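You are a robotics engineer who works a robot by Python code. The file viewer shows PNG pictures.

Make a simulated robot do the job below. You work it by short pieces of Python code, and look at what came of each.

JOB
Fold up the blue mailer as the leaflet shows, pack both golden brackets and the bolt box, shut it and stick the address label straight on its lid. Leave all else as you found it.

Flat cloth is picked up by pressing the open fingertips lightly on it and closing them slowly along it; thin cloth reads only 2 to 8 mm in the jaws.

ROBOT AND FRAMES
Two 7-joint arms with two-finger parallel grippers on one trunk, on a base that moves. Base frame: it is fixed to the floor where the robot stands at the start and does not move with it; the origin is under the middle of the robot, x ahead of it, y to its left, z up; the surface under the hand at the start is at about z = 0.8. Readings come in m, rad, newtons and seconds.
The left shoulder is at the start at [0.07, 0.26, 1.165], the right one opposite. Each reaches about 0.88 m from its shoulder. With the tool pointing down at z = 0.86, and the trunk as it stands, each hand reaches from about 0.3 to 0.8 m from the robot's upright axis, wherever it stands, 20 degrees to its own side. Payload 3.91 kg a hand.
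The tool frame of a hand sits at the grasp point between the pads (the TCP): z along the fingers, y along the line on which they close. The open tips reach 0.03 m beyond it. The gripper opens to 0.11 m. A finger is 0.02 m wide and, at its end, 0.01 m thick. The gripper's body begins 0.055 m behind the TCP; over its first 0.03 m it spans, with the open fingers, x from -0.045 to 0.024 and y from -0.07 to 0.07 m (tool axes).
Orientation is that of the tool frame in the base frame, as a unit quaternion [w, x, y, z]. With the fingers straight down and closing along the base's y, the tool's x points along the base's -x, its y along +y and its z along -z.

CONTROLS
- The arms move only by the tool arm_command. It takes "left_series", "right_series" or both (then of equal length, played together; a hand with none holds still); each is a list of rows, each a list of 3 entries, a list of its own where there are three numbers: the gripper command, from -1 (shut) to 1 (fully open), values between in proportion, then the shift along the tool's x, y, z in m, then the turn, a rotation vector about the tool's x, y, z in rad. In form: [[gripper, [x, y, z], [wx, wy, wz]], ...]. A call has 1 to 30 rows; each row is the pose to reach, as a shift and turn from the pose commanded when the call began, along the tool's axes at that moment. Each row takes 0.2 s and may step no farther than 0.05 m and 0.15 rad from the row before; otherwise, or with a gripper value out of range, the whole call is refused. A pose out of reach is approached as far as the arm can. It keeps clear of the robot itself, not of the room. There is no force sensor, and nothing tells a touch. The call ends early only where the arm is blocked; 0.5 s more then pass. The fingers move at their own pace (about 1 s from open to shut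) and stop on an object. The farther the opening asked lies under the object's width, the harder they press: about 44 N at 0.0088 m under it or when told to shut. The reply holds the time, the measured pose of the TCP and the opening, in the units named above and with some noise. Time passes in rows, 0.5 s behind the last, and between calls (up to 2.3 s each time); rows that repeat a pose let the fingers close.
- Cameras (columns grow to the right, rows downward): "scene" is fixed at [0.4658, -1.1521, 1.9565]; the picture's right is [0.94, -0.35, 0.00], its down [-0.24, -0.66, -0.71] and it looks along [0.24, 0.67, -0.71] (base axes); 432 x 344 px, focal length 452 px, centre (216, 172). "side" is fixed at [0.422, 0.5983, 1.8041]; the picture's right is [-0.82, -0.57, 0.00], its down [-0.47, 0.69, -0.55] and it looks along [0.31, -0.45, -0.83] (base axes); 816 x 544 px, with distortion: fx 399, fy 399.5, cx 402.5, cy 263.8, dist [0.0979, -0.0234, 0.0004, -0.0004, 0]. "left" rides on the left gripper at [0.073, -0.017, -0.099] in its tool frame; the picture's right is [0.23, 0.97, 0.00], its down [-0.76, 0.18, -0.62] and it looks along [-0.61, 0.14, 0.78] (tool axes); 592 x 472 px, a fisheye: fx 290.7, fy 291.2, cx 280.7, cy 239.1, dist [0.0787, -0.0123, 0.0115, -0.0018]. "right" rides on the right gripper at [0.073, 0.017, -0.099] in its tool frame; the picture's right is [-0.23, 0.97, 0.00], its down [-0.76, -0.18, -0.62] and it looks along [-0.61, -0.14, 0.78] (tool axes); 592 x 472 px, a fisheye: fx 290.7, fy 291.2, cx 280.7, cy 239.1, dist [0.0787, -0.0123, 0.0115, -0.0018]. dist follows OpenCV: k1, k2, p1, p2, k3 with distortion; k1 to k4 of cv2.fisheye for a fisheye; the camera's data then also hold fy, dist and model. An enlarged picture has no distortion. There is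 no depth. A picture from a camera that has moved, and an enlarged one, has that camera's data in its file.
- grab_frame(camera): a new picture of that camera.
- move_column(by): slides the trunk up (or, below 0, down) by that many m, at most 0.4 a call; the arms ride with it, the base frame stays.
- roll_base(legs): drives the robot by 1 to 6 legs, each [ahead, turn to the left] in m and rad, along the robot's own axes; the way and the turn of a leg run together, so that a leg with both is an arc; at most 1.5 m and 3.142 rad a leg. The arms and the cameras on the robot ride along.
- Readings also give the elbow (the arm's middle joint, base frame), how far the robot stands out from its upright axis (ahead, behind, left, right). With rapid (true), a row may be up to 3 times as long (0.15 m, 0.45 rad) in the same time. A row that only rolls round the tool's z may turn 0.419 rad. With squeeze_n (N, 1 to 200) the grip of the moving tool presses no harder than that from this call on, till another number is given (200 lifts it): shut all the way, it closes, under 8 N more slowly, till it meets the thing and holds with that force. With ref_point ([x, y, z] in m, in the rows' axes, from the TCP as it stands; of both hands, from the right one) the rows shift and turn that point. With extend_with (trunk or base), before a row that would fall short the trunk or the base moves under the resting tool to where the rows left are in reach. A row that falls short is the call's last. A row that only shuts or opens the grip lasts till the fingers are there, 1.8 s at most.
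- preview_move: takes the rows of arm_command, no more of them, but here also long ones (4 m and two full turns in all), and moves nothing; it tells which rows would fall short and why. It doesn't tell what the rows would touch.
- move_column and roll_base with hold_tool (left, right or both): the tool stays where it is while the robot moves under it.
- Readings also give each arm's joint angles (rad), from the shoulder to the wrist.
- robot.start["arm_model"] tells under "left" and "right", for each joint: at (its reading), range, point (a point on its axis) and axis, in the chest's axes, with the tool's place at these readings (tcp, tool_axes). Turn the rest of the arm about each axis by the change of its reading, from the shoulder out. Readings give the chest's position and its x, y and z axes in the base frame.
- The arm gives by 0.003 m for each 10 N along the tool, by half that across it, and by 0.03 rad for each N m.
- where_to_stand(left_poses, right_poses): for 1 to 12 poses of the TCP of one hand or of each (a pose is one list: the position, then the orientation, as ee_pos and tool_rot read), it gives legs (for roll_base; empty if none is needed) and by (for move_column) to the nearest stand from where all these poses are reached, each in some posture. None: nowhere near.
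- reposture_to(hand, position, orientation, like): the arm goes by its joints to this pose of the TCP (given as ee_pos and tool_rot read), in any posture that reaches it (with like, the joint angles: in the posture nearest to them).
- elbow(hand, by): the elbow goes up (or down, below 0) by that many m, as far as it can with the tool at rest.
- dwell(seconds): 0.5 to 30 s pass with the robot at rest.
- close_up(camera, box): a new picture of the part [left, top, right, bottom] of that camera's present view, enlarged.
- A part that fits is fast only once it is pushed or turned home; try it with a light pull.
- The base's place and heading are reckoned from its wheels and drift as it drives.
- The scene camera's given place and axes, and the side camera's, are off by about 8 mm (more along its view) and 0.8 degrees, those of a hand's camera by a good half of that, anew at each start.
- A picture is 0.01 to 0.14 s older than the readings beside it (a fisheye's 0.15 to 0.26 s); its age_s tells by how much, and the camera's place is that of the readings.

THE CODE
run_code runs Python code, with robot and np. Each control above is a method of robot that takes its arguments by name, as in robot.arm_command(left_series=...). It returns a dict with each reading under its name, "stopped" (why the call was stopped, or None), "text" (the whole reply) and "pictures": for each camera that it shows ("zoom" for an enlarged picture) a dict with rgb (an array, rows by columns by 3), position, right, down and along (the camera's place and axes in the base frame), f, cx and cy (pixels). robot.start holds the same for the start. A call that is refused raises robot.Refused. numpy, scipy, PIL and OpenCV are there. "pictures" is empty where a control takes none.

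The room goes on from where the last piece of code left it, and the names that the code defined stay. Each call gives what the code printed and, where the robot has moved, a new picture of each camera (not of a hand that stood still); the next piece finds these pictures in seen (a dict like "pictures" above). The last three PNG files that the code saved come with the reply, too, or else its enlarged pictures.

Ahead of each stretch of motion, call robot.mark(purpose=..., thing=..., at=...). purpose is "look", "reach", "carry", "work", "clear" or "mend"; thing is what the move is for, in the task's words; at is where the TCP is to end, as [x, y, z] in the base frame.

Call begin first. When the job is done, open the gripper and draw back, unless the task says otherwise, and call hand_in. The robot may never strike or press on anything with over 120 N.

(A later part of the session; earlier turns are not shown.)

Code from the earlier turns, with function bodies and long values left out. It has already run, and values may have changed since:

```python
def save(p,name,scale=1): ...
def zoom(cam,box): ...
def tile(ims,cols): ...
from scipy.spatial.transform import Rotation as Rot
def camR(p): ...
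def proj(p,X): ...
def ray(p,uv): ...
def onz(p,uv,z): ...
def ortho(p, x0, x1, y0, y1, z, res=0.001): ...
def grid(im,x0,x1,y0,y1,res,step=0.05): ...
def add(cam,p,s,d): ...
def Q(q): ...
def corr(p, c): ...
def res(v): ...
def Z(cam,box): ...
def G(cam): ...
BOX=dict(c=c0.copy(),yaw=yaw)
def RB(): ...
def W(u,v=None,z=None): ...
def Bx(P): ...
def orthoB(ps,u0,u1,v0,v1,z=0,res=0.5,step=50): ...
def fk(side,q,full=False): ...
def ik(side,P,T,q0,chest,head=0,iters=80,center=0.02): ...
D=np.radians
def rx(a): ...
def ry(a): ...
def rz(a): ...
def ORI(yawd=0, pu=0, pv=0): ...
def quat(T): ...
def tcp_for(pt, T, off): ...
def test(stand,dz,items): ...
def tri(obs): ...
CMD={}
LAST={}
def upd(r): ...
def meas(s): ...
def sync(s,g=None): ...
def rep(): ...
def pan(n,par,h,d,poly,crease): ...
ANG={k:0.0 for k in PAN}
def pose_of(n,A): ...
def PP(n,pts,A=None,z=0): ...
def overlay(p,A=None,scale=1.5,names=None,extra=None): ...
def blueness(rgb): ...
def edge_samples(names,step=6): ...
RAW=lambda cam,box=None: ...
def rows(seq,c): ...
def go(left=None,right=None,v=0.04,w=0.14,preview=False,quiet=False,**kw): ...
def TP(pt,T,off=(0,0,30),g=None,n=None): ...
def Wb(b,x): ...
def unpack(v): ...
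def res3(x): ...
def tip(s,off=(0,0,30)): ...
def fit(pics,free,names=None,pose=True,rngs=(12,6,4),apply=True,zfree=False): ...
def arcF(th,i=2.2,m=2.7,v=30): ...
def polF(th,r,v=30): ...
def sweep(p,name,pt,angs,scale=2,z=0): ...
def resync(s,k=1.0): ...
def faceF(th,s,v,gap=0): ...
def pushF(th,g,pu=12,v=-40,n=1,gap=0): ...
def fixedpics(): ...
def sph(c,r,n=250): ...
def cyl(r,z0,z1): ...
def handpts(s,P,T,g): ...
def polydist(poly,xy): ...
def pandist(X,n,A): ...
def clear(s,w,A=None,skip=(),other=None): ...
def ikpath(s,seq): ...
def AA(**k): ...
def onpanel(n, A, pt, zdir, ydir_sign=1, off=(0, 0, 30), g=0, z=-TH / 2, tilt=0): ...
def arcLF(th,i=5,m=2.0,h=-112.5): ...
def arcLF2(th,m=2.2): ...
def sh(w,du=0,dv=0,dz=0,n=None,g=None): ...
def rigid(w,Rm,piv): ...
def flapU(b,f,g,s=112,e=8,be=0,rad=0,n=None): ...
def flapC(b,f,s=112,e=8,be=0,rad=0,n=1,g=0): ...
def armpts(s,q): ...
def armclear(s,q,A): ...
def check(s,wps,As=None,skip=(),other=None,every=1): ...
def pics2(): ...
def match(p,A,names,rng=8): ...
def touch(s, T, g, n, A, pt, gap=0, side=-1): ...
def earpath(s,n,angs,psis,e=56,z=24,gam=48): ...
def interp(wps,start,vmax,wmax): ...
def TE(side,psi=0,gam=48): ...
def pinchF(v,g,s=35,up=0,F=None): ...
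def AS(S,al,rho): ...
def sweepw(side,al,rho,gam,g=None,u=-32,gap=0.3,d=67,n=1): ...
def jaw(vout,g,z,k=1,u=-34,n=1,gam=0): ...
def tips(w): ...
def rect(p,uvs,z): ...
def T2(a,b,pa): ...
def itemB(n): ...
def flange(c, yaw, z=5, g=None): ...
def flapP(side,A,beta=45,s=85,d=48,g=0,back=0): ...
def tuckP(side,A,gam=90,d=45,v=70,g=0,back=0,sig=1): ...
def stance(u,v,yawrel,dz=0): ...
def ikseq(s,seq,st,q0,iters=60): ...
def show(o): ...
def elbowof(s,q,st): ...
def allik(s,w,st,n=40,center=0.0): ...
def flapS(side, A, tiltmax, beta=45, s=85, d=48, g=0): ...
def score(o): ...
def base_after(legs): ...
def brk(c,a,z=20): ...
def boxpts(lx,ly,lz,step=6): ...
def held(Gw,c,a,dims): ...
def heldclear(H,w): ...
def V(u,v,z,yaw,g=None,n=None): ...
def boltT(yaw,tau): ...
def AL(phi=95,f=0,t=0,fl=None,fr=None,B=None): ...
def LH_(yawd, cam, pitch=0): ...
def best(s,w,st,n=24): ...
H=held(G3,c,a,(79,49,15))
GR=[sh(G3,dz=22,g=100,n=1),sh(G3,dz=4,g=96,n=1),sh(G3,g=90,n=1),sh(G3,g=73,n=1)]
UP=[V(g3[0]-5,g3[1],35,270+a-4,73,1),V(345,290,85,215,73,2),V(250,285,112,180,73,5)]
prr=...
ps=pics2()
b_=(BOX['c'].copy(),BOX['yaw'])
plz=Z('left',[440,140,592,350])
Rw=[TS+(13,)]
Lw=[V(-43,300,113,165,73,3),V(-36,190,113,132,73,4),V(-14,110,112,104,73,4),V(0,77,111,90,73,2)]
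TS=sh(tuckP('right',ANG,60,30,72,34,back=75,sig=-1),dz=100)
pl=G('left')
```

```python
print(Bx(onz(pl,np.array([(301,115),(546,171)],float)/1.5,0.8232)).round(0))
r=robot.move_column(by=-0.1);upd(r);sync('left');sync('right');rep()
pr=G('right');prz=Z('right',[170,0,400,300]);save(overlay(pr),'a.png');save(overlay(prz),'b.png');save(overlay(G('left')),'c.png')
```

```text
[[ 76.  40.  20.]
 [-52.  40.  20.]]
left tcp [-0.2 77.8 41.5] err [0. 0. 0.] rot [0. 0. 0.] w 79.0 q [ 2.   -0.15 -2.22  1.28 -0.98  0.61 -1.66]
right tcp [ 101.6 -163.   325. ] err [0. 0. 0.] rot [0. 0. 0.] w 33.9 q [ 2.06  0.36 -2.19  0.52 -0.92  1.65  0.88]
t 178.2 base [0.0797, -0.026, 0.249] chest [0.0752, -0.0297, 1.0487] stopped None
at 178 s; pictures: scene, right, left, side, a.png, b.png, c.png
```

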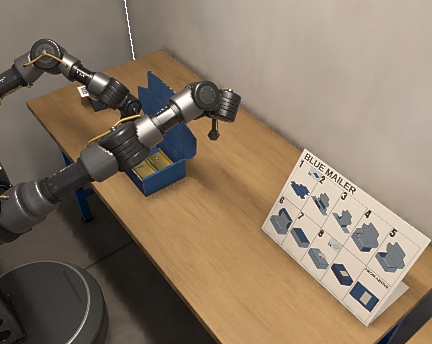

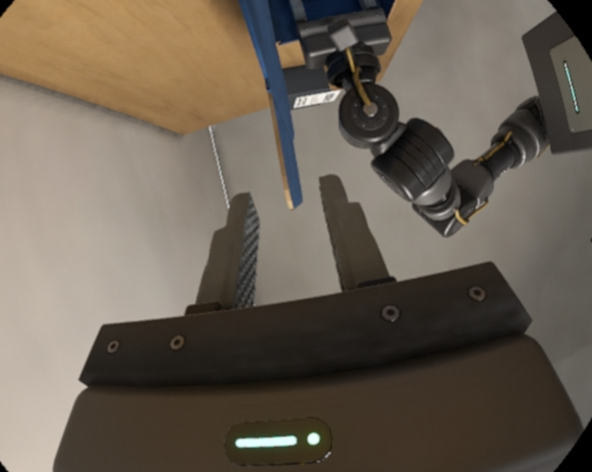

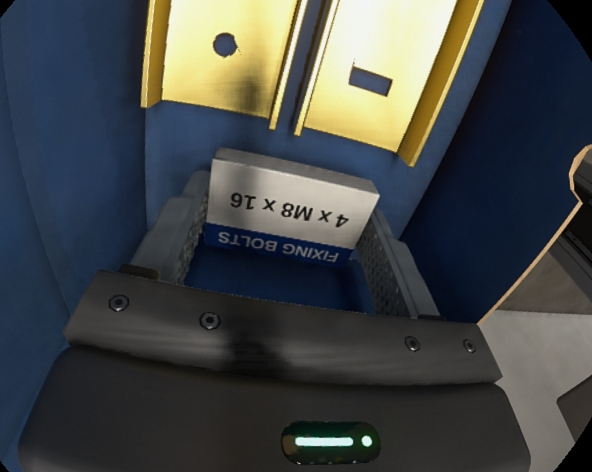

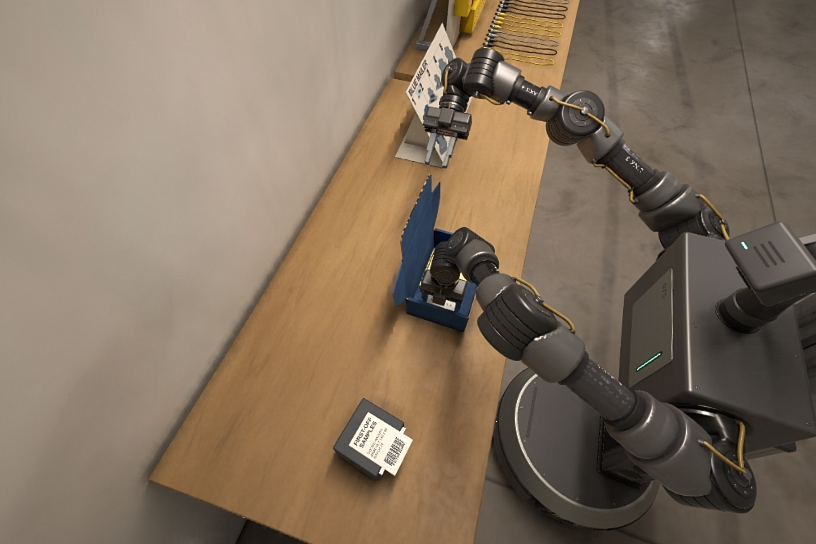

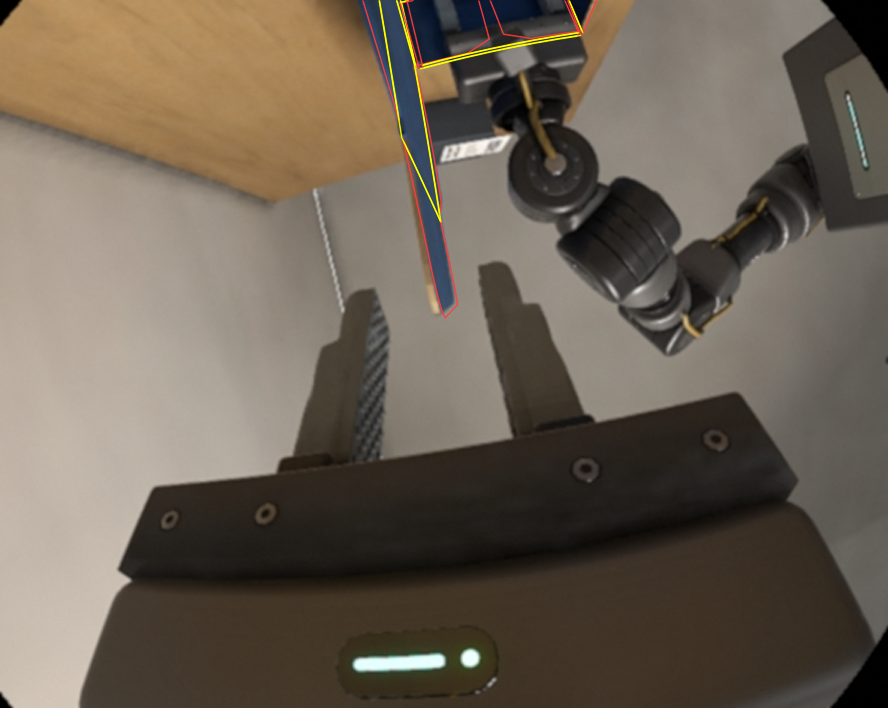

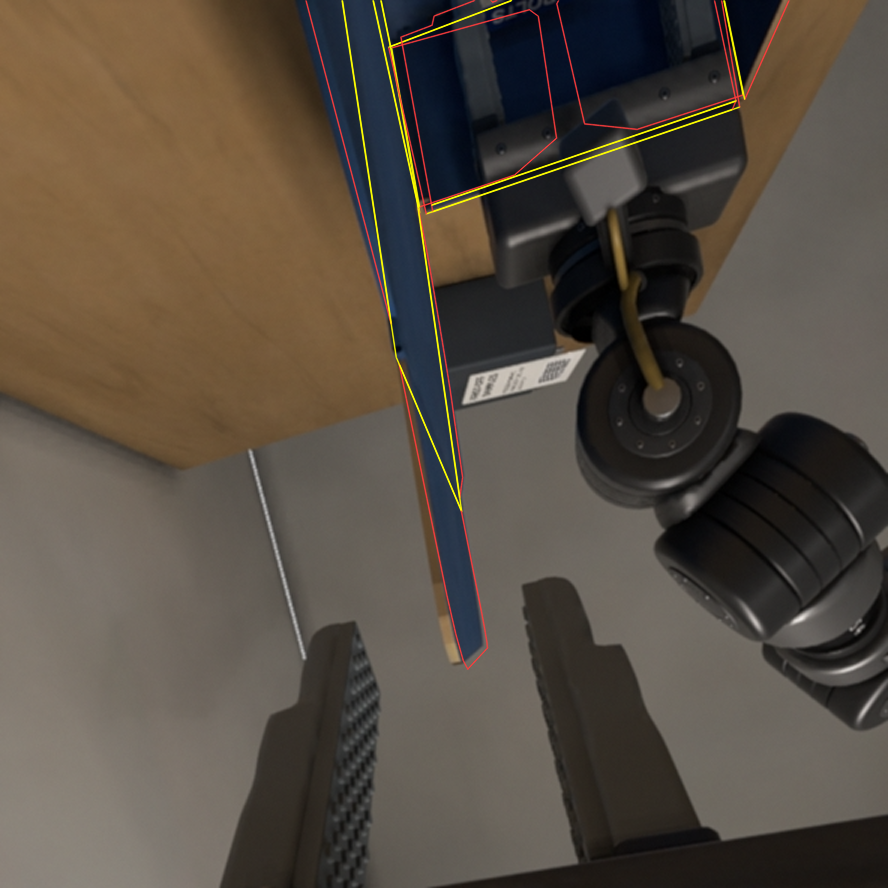

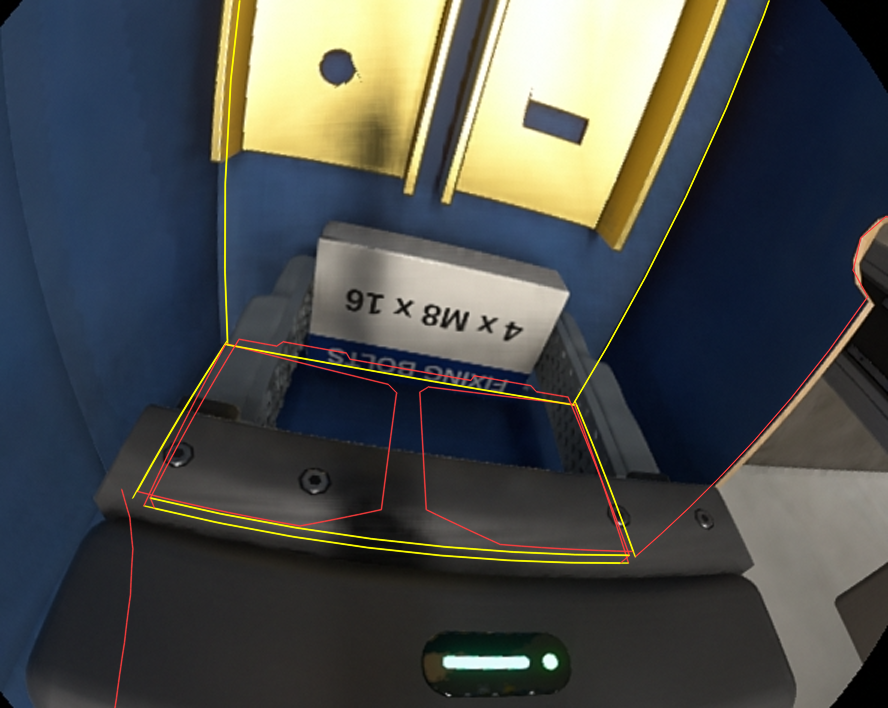

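```python
ANG['T']=2.0
BE,S0,D0=28,72,50
FS=flapP('left',ANG,BE,S0,D0,30,back=78);print(Bx(FS[0]),tips(FS))
Lw=[V(0,78,42,90,92,1),TP((2,92,92),ORI(90,0,-3),g=90,n=1),TP((8,135,140),ORI(90,0,-12),g=72,n=2),TP((42,192,200),ORI(90,-2,-24),g=46,n=2),FS+(2,)]
rw=interp(Lw,[V(0,77,3,90)[0],ORI(90),90],.04,.14);I=ikpath('left',rw)
for w,(q,e,m) in zip(rw,I): print(Bx(w[0]).round(0),clear('left',w,other=CMD['right']),armclear('left',q,ANG),q.round(2),round(e*1000),round(m,2))
PD=[V(0,77,3,90,73,1),V(0,77,3,90,90,1)]
go(left=PD+Lw+[flapP('left',ANG,BE,S0,D0,24)],preview=True)
```

```text
[100.2332 215.7005 248.7709] [array([113. , 201.7, 221.1]), array([ 83.1, 201.5, 223.7])]
[ 0. 78. 72.] {'body': ('lid', 31.8), 'fing': ('F', 21.9), 'other': 171.0} ('base', 45.0) [ 2.   -0.13 -2.1   1.23 -1.15  0.6  -1.76] 0 0.27
[ 1. 86. 97.] {'body': ('lid', 32.9), 'fing': ('IL', 23.2), 'other': 163.5} ('base', 45.0) [ 2.05 -0.09 -2.08  1.25 -1.15  0.62 -1.77] 0 0.31
[  2.  94. 122.] {'body': ('LFL', 34.0), 'fing': ('IL', 18.8), 'other': 159.2} ('base', 45.0) [ 2.09 -0.06 -2.08  1.27 -1.15  0.66 -1.78] 0 0.32
[  5. 117. 146.] {'body': ('LFL', 32.7), 'fing': ('LFL', 29.0), 'other': 176.2} ('base', 45.0) [ 2.12  0.05 -2.04  1.34 -1.12  0.67 -1.79] 0 0.34
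[  8. 141. 169.] {'body': ('LFL', 31.4), 'fing': ('LFL', 32.4), 'other': 201.3} ('base', 45.0) [ 2.14  0.15 -2.01  1.38 -1.11  0.68 -1.82] 0 0.36
[ 26. 173. 198.] {'body': ('LFL', 40.2), 'fing': ('LFL', 23.7), 'other': 240.1} ('base', 45.0) [ 2.16  0.23 -2.03  1.31 -1.09  0.79 -1.92] 0 0.38
[ 43. 204. 227.] {'body': ('base', 45.0), 'fing': ('LFL', 19.7), 'other': 285.6} ('base', 45.0) [ 2.18  0.28 -2.08  1.2  -1.06  0.93 -2.02] 0 0.41
[ 72. 210. 238.] {'body': ('base', 45.0), 'fing': ('LFL', 3.4), 'other': 297.5} ('base', 45.0) [ 2.18  0.19 -2.24  1.   -0.98  1.13 -2.06] 0 0.33
[100. 216. 249.] {'body': ('base', 45.0), 'fing': ('LFL', 22.5), 'other': 309.7} ('base', 45.0) [ 2.16  0.12 -2.43  0.81 -0.74  1.35 -1.94] 0 0.13
13 rows: every row is in reach
at 178 s; pictures: scene, side
```

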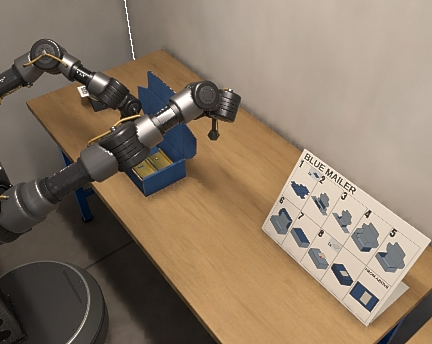

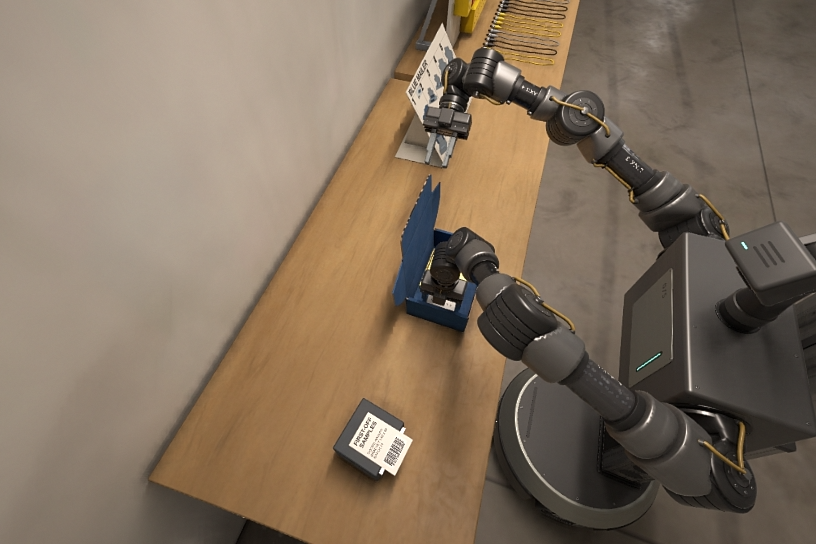

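```python
FS=flapP('left',ANG,BE,S0,D0,30,back=82)
Lw=[V(0,78,42,90,92,1),TP((2,92,92),ORI(90,0,-3),g=90,n=1),TP((6,140,145),ORI(90,0,-12),g=70,n=2),TP((36,200,215),ORI(90,-2,-24),g=42,n=2),sh(FS,du=-28,dv=3,dz=3,n=1,g=32),FS+(1,)]
rw=interp(Lw,[V(0,77,3,90)[0],ORI(90),90],.04,.14)
cl=[clear('left',w) for w in rw];print([(c_['body'][1],c_['fing'][1]) for c_ in cl])
if min(min(c_['body'][1],c_['fing'][1]) for c_ in cl)>12:
    go(left=PD,quiet=True)
    robot.mark(purpose='reach',thing='left side flap of the lid',at=[float(x) for x in flapP('left',ANG,BE,S0,D0)[0]])
    go(left=Lw)
    pl=G('left');save(overlay(pl),'a.png');ps=pics2();save(overlay(ps[0]),'b.png')
```

```text
[(31.8, 21.9), (32.9, 23.2), (34.0, 18.8), (33.9, 30.7), (34.8, 35.8), (41.8, 31.9), (45.0, 28.4), (45.0, 30.0), (45.0, 23.3), (45.0, 25.7)]
left tcp [101.  216.6 250.3] err [ 0.5 -1.  -2. ] rot [ 0.2  0.3 -0.2] w 29.7 q [ 2.15  0.09 -2.44  0.76 -0.82  1.39 -2.01]
right tcp [ 101.9 -163.7  323. ] err [ 0.2 -0.7 -2. ] rot [ 0.   0.1 -0.1] w 33.9 q [ 2.06  0.36 -2.19  0.52 -0.92  1.65  0.88]
t 181.7 base [0.0797, -0.026, 0.249] chest [0.0755, -0.0303, 1.0486] stopped None
at 182 s; pictures: scene, left, side, a.png, b.png
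```

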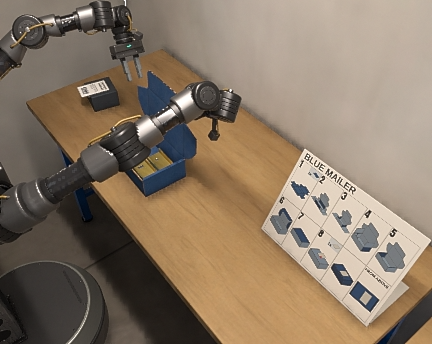

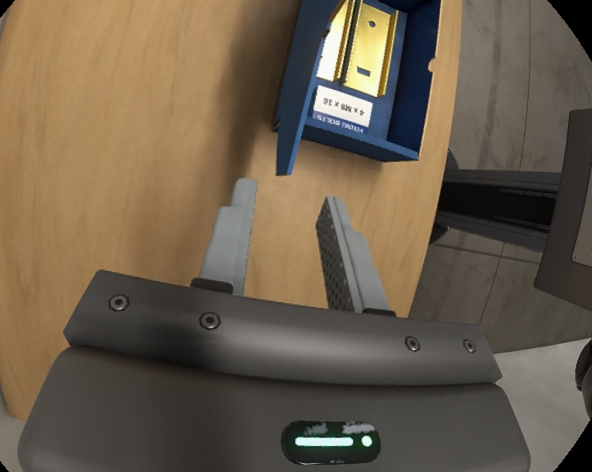

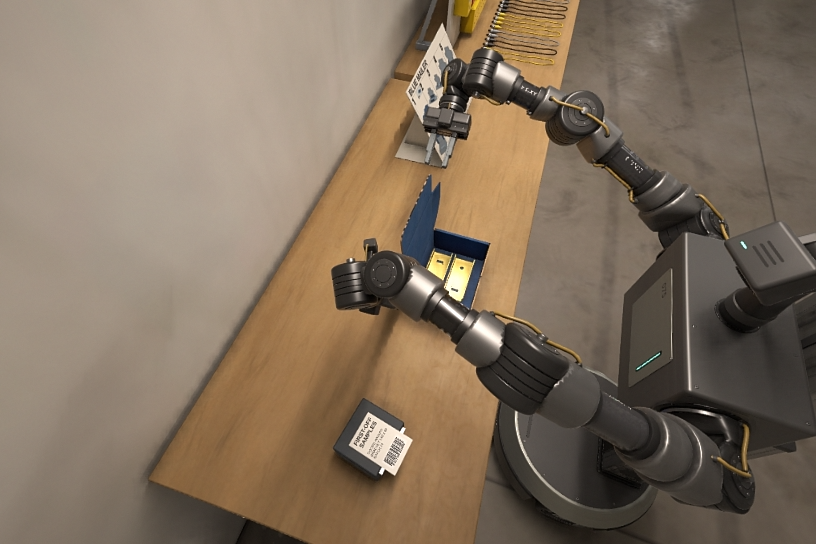

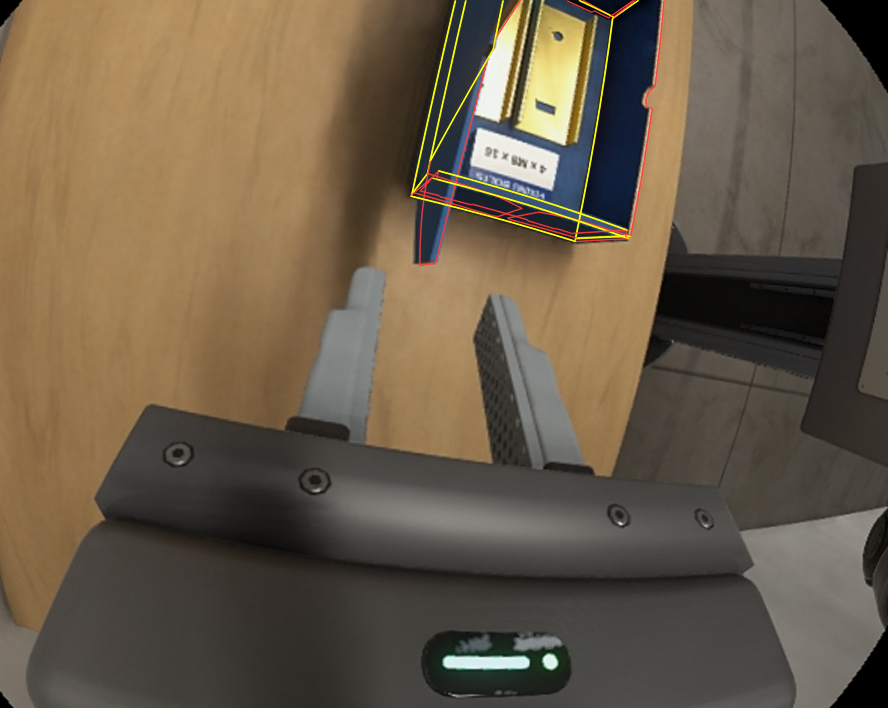

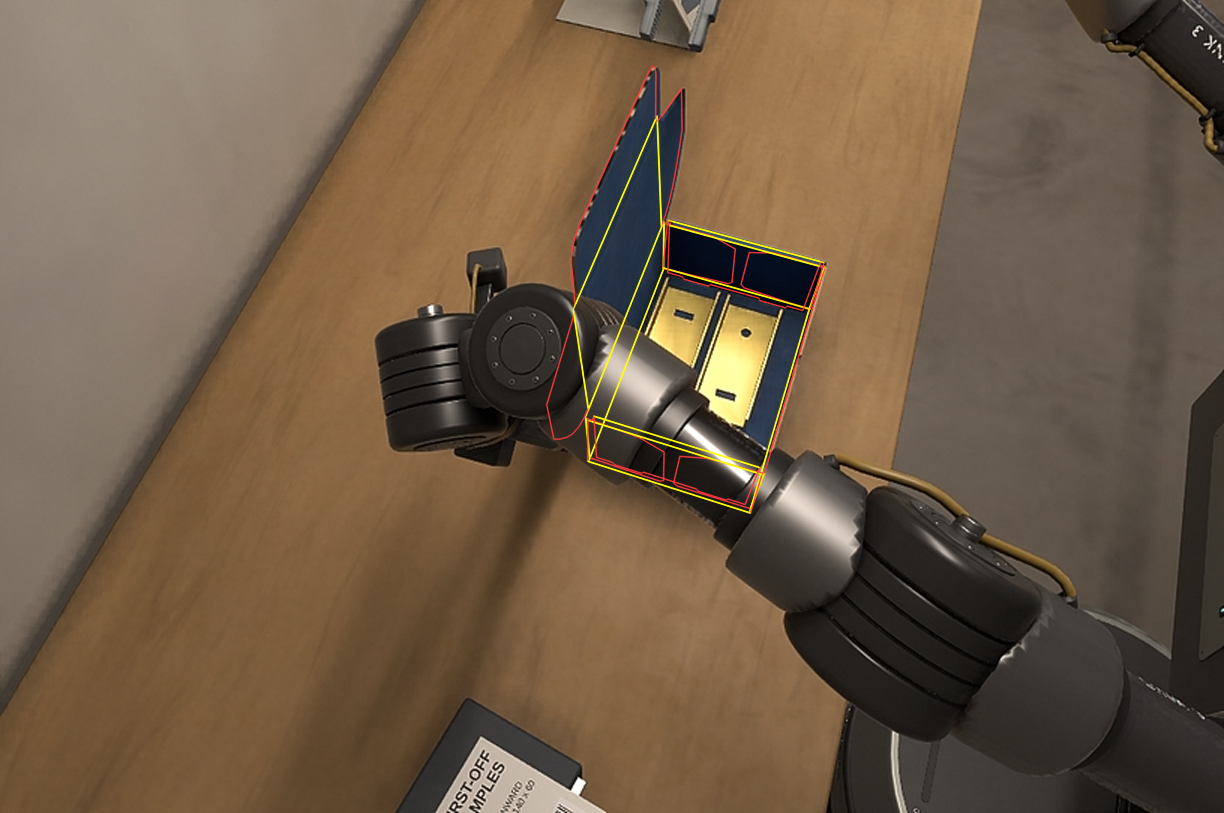

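```python
resync('left',0.8);resync('right',0.8)
A0=dict(ANG)
Lin=[flapP('left',A0,BE,S0,D0,24,back=36)+(1,),flapP('left',A0,BE,S0,D0,14,back=6)+(1,),flapP('left',A0,BE,S0,D0,8)+(1,),flapP('left',A0,BE,S0,D0,0)+(1,)]
Rin=[tuckP('right',A0,60,30,72,26,back=34,sig=-1)+(1,),tuckP('right',A0,60,30,72,15,back=6,sig=-1)+(1,),tuckP('right',A0,60,30,72,8,sig=-1)+(1,),tuckP('right',A0,60,30,72,0,sig=-1)+(1,)]
FT=[tuckP('right',AA(T=t),60,30,72,0,sig=-1)+(1,) for t in np.linspace(A0['T'],104,14)[1:]]
if go(left=Lin,right=Rin+FT,preview=True):
    robot.mark(purpose='reach',thing='tuck flap and left side flap of the lid',at=[float(x) for x in Rin[-1][0]])
    go(left=Lin,right=Rin)
    if 0.001<LAST['left_gripper_width']<0.004 and 0.001<LAST['right_gripper_width']<0.004:
        robot.mark(purpose='work',thing='tuck flap of the lid (fold forward)',at=[float(x) for x in FT[-1][0]])
        go(right=FT)
        A=AA(T=104);ps=pics2();save(overlay(ps[0],A),'a.png');save(overlay(ps[1],A,scale=2.5),'b.png');save(overlay(G('right'),A),'c.png')
```

```text
17 rows: every row is in reach
left tcp [ 93.3 178.9 181. ] err [-1.2 -0.2  0.9] rot [ 0.2 -0.1 -0.3] w 2.0 q [ 2.06  0.14 -2.24  0.92 -0.86  1.11 -1.98]
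right tcp [102.1 -99.5 287.8] err [-0.5 -1.5  1.5] rot [ 0.2  0.2 -0. ] w 2.0 q [ 1.98  0.31 -1.93  0.58 -1.18  1.4   0.72]
t 183.7 base [0.0797, -0.026, 0.249] chest [0.0745, -0.0305, 1.0472] stopped None
left tcp [ 94.6 181.1 181.3] err [0.1 2.  1.2] rot [ 0.6  0.  -0.1] w 2.0 q [ 2.06  0.14 -2.24  0.93 -0.86  1.09 -1.97]
right tcp [ 57.3 -99.8 233.6] err [ 1.5 -1.8 -0.7] rot [-0.   0.5 -0. ] w 2.0 q [ 1.12  0.88 -0.93  1.8  -0.3   0.22 -0.33]
t 186.7 base [0.0797, -0.026, 0.249] chest [0.0764, -0.0295, 1.0507] stopped None
at 187 s; pictures: scene, right, left, side, a.png, b.png, c.png
```

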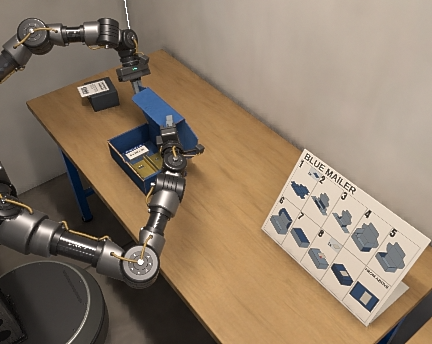

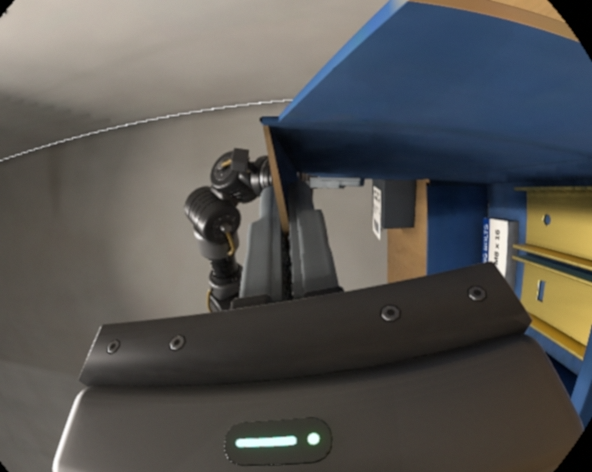

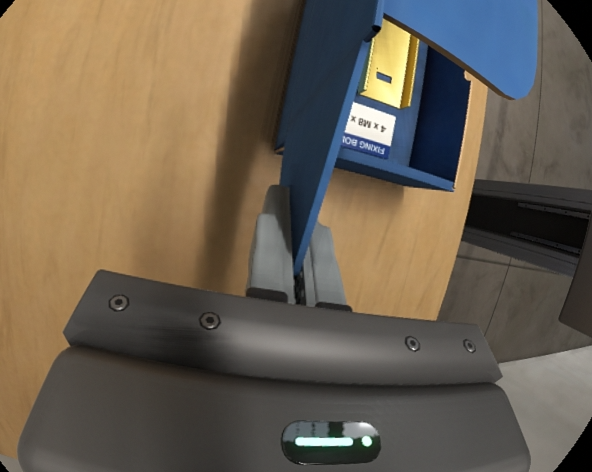

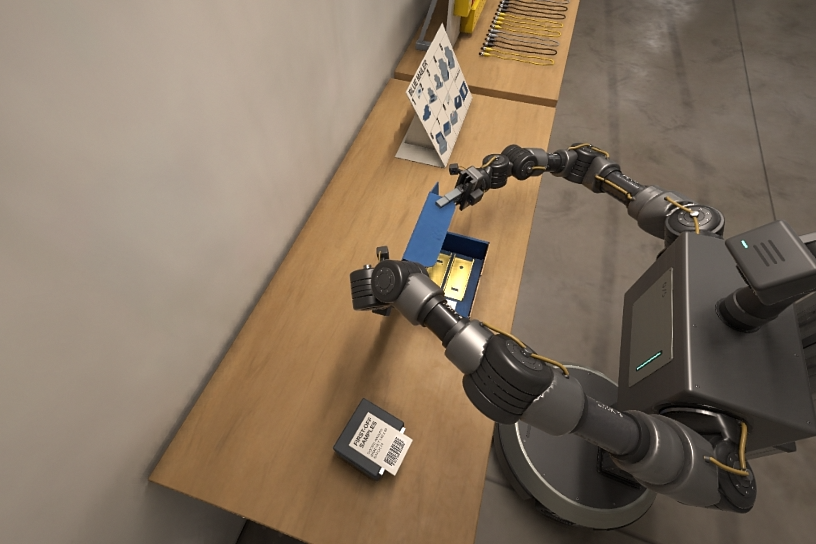

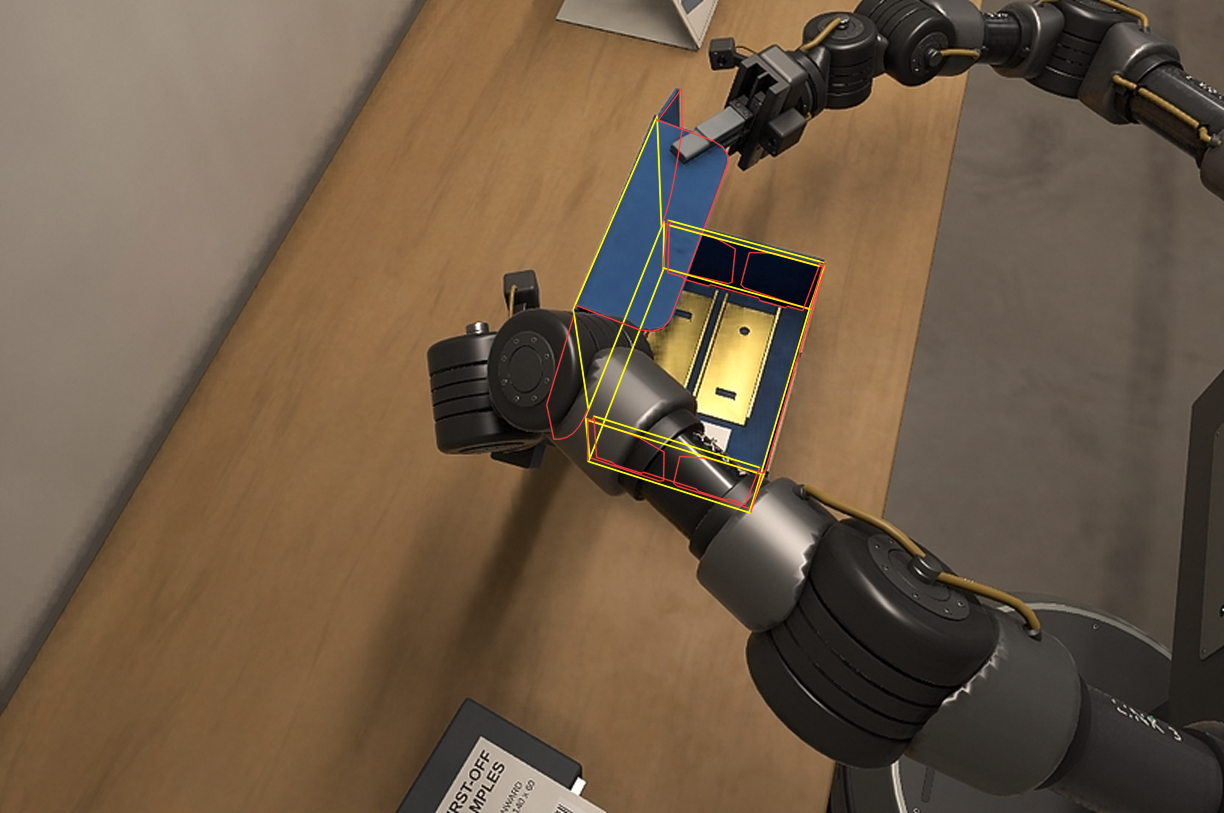

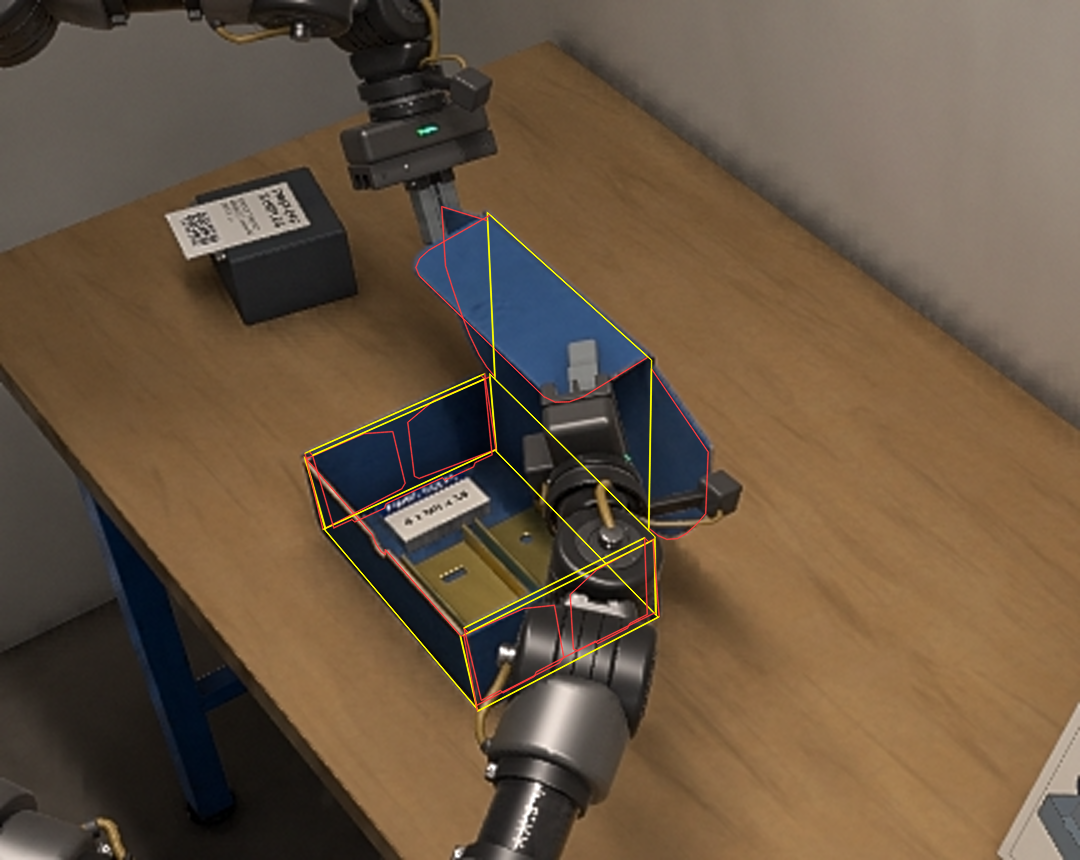

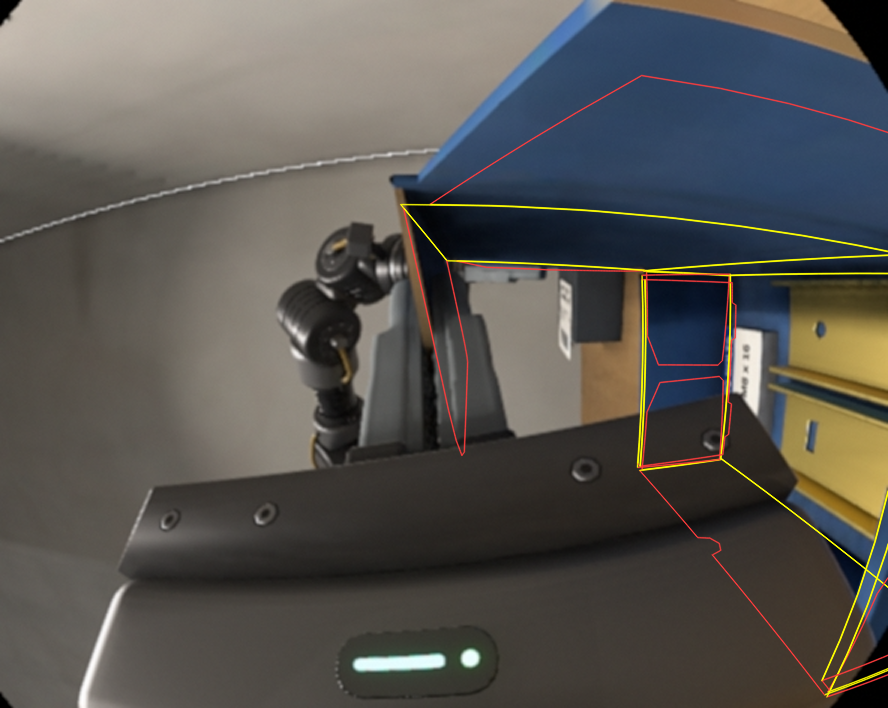

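```python
ANG['T']=64;A1=dict(ANG)
RS=flapP('right',A1,BE,S0+18,D0+48,30)
def blend(w0,w1,k,g=None,n=None):
    rv=Rot.from_matrix(w0[1].T@w1[1]).as_rotvec();o=(w0[0]+k*(w1[0]-w0[0]),w0[1]@Rot.from_rotvec(rv*k).as_matrix(),g);return o if n is None else o+(n,)
R1=[tuckP('right',AA(T=96),60,30,72,10,sig=-1)+(1,),tuckP('right',AA(T=88),60,30,72,28,sig=-1)+(1,),tuckP('right',AA(T=80),60,30,72,34,back=20,sig=-1)+(1,),tuckP('right',AA(T=78),60,30,72,34,back=62,sig=-1)+(1,)]
print(np.degrees(Rot.from_matrix(R1[-1][1].T@RS[1]).magnitude()),Bx(R1[-1][0]),Bx(RS[0]))
R2=[sh(blend(R1[-1],RS,0.33,32),du=-18,dv=-30,dz=6,n=5),sh(blend(R1[-1],RS,0.7,30),du=-8,dv=-22,dz=8,n=6),RS+(5,)]
R3=[flapP('right',A1,BE,S0+8,D0+20,22)+(1,),flapP('right',A1,BE,S0,D0,12)+(1,),flapP('right',A1,BE,S0,D0,0)+(1,)]
rw=interp(R1+R2+R3,CMD['right'],.04,.14);I=ikpath('right',rw)
for i,(w,(q,e,m)) in enumerate(zip(rw,I)): print(i,Bx(w[0]).round(0),clear('right',w,A1,skip=('T',) if i<3 else ()),armclear('right',q,A1),q.round(2),round(e*1000),round(m,2))
go(right=R1+R2+R3,preview=True)
```

```text
127.68888131111278 [  27.6084 -151.6743  263.5796] [  95.0527 -227.0746  198.1597]
0 [ 55. -98. 241.] {'body': ('LFR', 27.6), 'fing': ('lid', 18.3)} ('base', 45.0) [ 1.16  0.88 -0.92  1.81 -0.4   0.18 -0.19] 0 0.7
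1 [ 56. -98. 247.] {'body': ('LFR', 30.0), 'fing': ('lid', 20.4)} ('base', 45.0) [ 1.22  0.88 -0.91  1.8  -0.5   0.17 -0.04] 0 0.71
2 [  47. -115.  256.] {'body': ('base', 45.0), 'fing': ('lid', 32.4)} ('base', 45.0) [ 1.27  0.92 -0.91  1.8  -0.6   0.22  0.12] 0 0.71
3 [  28. -152.  264.] {'body': ('base', 45.0), 'fing': ('T', 12.8)} ('base', 45.0) [ 1.28  1.01 -0.88  1.83 -0.63  0.29  0.17] 0 0.68
4 [  28. -161.  261.] {'body': ('base', 45.0), 'fing': ('T', 20.3)} ('base', 45.0) [ 1.31  1.02 -0.92  1.76 -0.65  0.41  0.03] 0 0.75
5 [  29. -170.  258.] {'body': ('base', 45.0), 'fing': ('T', 27.8)} ('base', 45.0) [ 1.36  1.01 -0.97  1.69 -0.68  0.53 -0.11] 0 0.78
6 [  30. -179.  256.] {'body': ('base', 45.0), 'fing': ('T', 36.0)} ('base', 45.0) [ 1.42  1.01 -1.04  1.61 -0.73  0.64 -0.26] 0 0.74
7 [  30. -188.  253.] {'body': ('base', 45.0), 'fing': ('T', 43.7)} ('base', 45.0) [ 1.5   1.   -1.13  1.53 -0.77  0.75 -0.41] 0 0.69
8 [  31. -197.  251.] {'body': ('base', 45.0), 'fing': ('base', 45.0)} ('base', 45.0) [ 1.59  0.98 -1.25  1.45 -0.82  0.85 -0.57] 0 0.65
9 [  32. -207.  248.] {'body': ('base', 45.0), 'fing': ('base', 45.0)} ('base', 45.0) [ 1.69  0.95 -1.39  1.37 -0.86  0.95 -0.74] 0 0.61
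10 [  38. -210.  244.] {'body': ('base', 45.0), 'fing': ('LFR', 37.8)} ('base', 45.0) [ 1.8   0.9  -1.56  1.27 -0.9   1.06 -0.93] 0 0.57
11 [  44. -213.  241.] {'body': ('base', 45.0), 'fing': ('LFR', 31.3)} ('base', 45.0) [ 1.9   0.82 -1.74  1.17 -0.92  1.17 -1.12] 0 0.55
12 [  49. -217.  237.] {'body': ('base', 45.0), 'fing': ('LFR', 25.6)} ('base', 45.0) [ 1.98  0.75 -1.93  1.08 -0.9   1.28 -1.28] 0 0.56
13 [  55. -220.  233.] {'body': ('base', 45.0), 'fing': ('LFR', 20.9)} ('base', 45.0) [ 2.04  0.67 -2.1   1.01 -0.85  1.37 -1.41] 0 0.46
14 [  61. -223.  229.] {'body': ('base', 45.0), 'fing': ('LFR', 17.8)} ('base', 45.0) [ 2.07  0.6  -2.25  0.96 -0.76  1.44 -1.5 ] 0 0.31
15 [  67. -226.  226.] {'body': ('base', 45.0), 'fing': ('LFR', 17.1)} ('base', 45.0) [ 2.09  0.55 -2.37  0.92 -0.67  1.49 -1.57] 0 0.19
16 [  72. -227.  220.] {'body': ('base', 45.0), 'fing': ('LFR', 14.9)} ('base', 45.0) [ 2.11  0.5  -2.46  0.89 -0.61  1.5  -1.65] 0 0.11
17 [  78. -227.  215.] {'body': ('base', 45.0), 'fing': ('LFR', 13.4)} ('base', 45.0) [ 2.11  0.45 -2.53  0.87 -0.57  1.5  -1.75] 0 0.04
18 [  84. -227.  209.] {'body': ('base', 45.0), 'fing': ('LFR', 13.7)} ('base', 45.0) [ 2.12  0.4  -2.55  0.85 -0.61  1.49 -1.9 ] 24 0.02
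19 [  89. -227.  204.] {'body': ('base', 45.0), 'fing': ('LFR', 16.1)} ('base', 45.0) [ 2.12  0.36 -2.55  0.82 -0.69  1.47 -2.09] 48 0.02
20 [  95. -227.  198.] {'body': ('base', 45.0), 'fing': ('LFR', 19.9)} ('base', 45.0) [ 2.11  0.32 -2.55  0.8  -0.77  1.42 -2.27] 59 0.02
21 [  95. -199.  188.] {'body': ('LFR', 40.8), 'fing': ('LFR', 9.6)} ('base', 45.0) [ 2.11  0.32 -2.55  0.87 -0.78  1.34 -2.22] 4 0.02
22 [  94. -179.  180.] {'body': ('LFR', 24.4), 'fing': ('LFR', 4.6)} ('base', 45.0) [ 2.09  0.31 -2.49  0.9  -0.82  1.28 -2.21] 0 0.08
23 [  94. -179.  180.] {'body': ('LFR', 24.4), 'fing': ('LFR', -1.4)} ('base', 45.0) [ 2.09  0.31 -2.48  0.9  -0.82  1.28 -2.21] 0 0.08
24 rows: every row is in reach
at 187 s; pictures: scene, side
```

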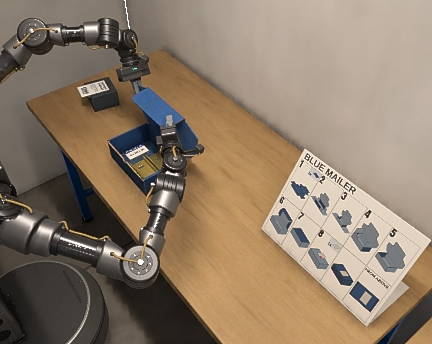

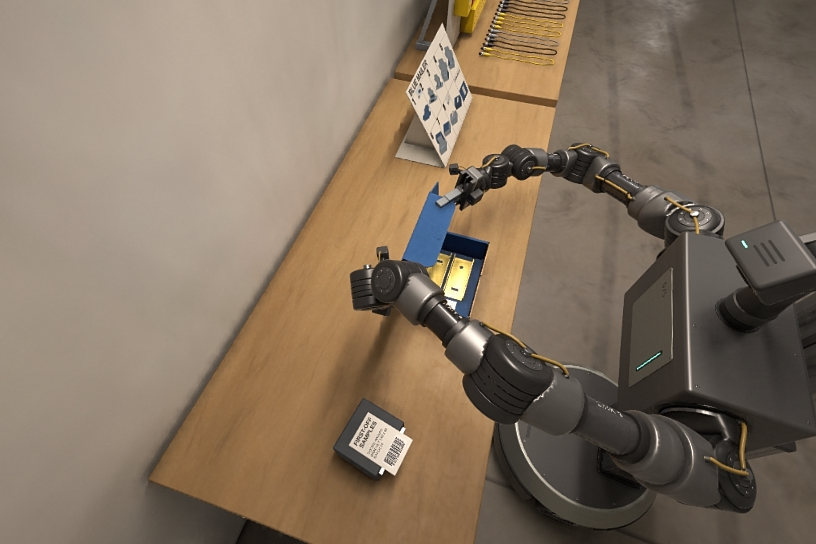

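```python
RS0=flapP('right',A1,BE+6,S0+16,D0+48,34);RS=rigid(RS0,ry(-9),Bx(RS0[0]+RS0[1]@np.array([0,0,0.025])))
R2=[sh(blend(R1[-1],RS,0.33,34),du=-18,dv=-30,dz=6,n=5),sh(blend(R1[-1],RS,0.7,34),du=-10,dv=-24,dz=8,n=5),RS+(4,)]
rw=interp(R1+R2,CMD['right'],.04,.14);I=ikpath('right',rw)
cl=[clear('right',w,A1) for w in rw[3:]];print([(c_['body'][1],c_['fing'][1]) for c_ in cl],score(I))
if min(min(c_['body'][1],c_['fing'][1]) for c_ in cl)>9 and go(right=R1+R2+R3,preview=True):
    robot.mark(purpose='reach',thing='right side flap of the lid',at=[float(x) for x in R3[-1][0]])
    go(right=R1+R2)
    ps=pics2();pr=G('right');pl=G('left')
    fit(ps+[pl,pr],['B','lid','LFL','LFR','T'],names=['base','B','lid','T','LFL','LFR','OL','OR'],rngs=(10,5,3),apply=False)
    save(overlay(ps[0]),'a.png');save(overlay(pr),'b.png');save(overlay(pl),'c.png')
```

```text
[(45.0, 12.8), (45.0, 20.5), (45.0, 28.1), (45.0, 36.4), (45.0, 44.5), (45.0, 45.0), (45.0, 42.9), (45.0, 36.2), (45.0, 30.2), (45.0, 25.3), (45.0, 21.8), (45.0, 20.3), (45.0, 20.7), (45.0, 17.9), (45.0, 16.0), (45.0, 16.0), (45.0, 18.0), (45.0, 21.4)] (0, np.float64(0.24))
25 rows: every row is in reach
left tcp [ 93.2 178.2 181. ] err [-1.3 -0.8  0.9] rot [ 0.6  0.  -0.1] w 2.0 q [ 2.05  0.14 -2.24  0.93 -0.86  1.1  -1.98]
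right tcp [  90.9 -229.6  194.7] err [-0.6  0.2  0.1] rot [ 0.3  0.2 -0. ] w 33.5 q [ 2.14  0.52 -2.42  1.03 -0.69  1.15 -2.22]
t 191.9 base [0.0797, -0.026, 0.249] chest [0.0762, -0.0293, 1.0507] stopped None
shift uv [ 1.1 -0.8  0. ] yaw 0.93 {'B': (np.float64(86.2), np.float64(0.8)), 'lid': (np.float64(0.1), np.float64(1.0)), 'LFL': (np.float64(-0.8), np.float64(0.7)), 'LFR': (np.float64(-3.0), np.float64(1.0)), 'T': (np.float64(64.1), np.float64(0.9))} n [55, 45, 34, 21] rms 0.69
at 192 s; pictures: scene, right, side, a.png, b.png, c.png
```

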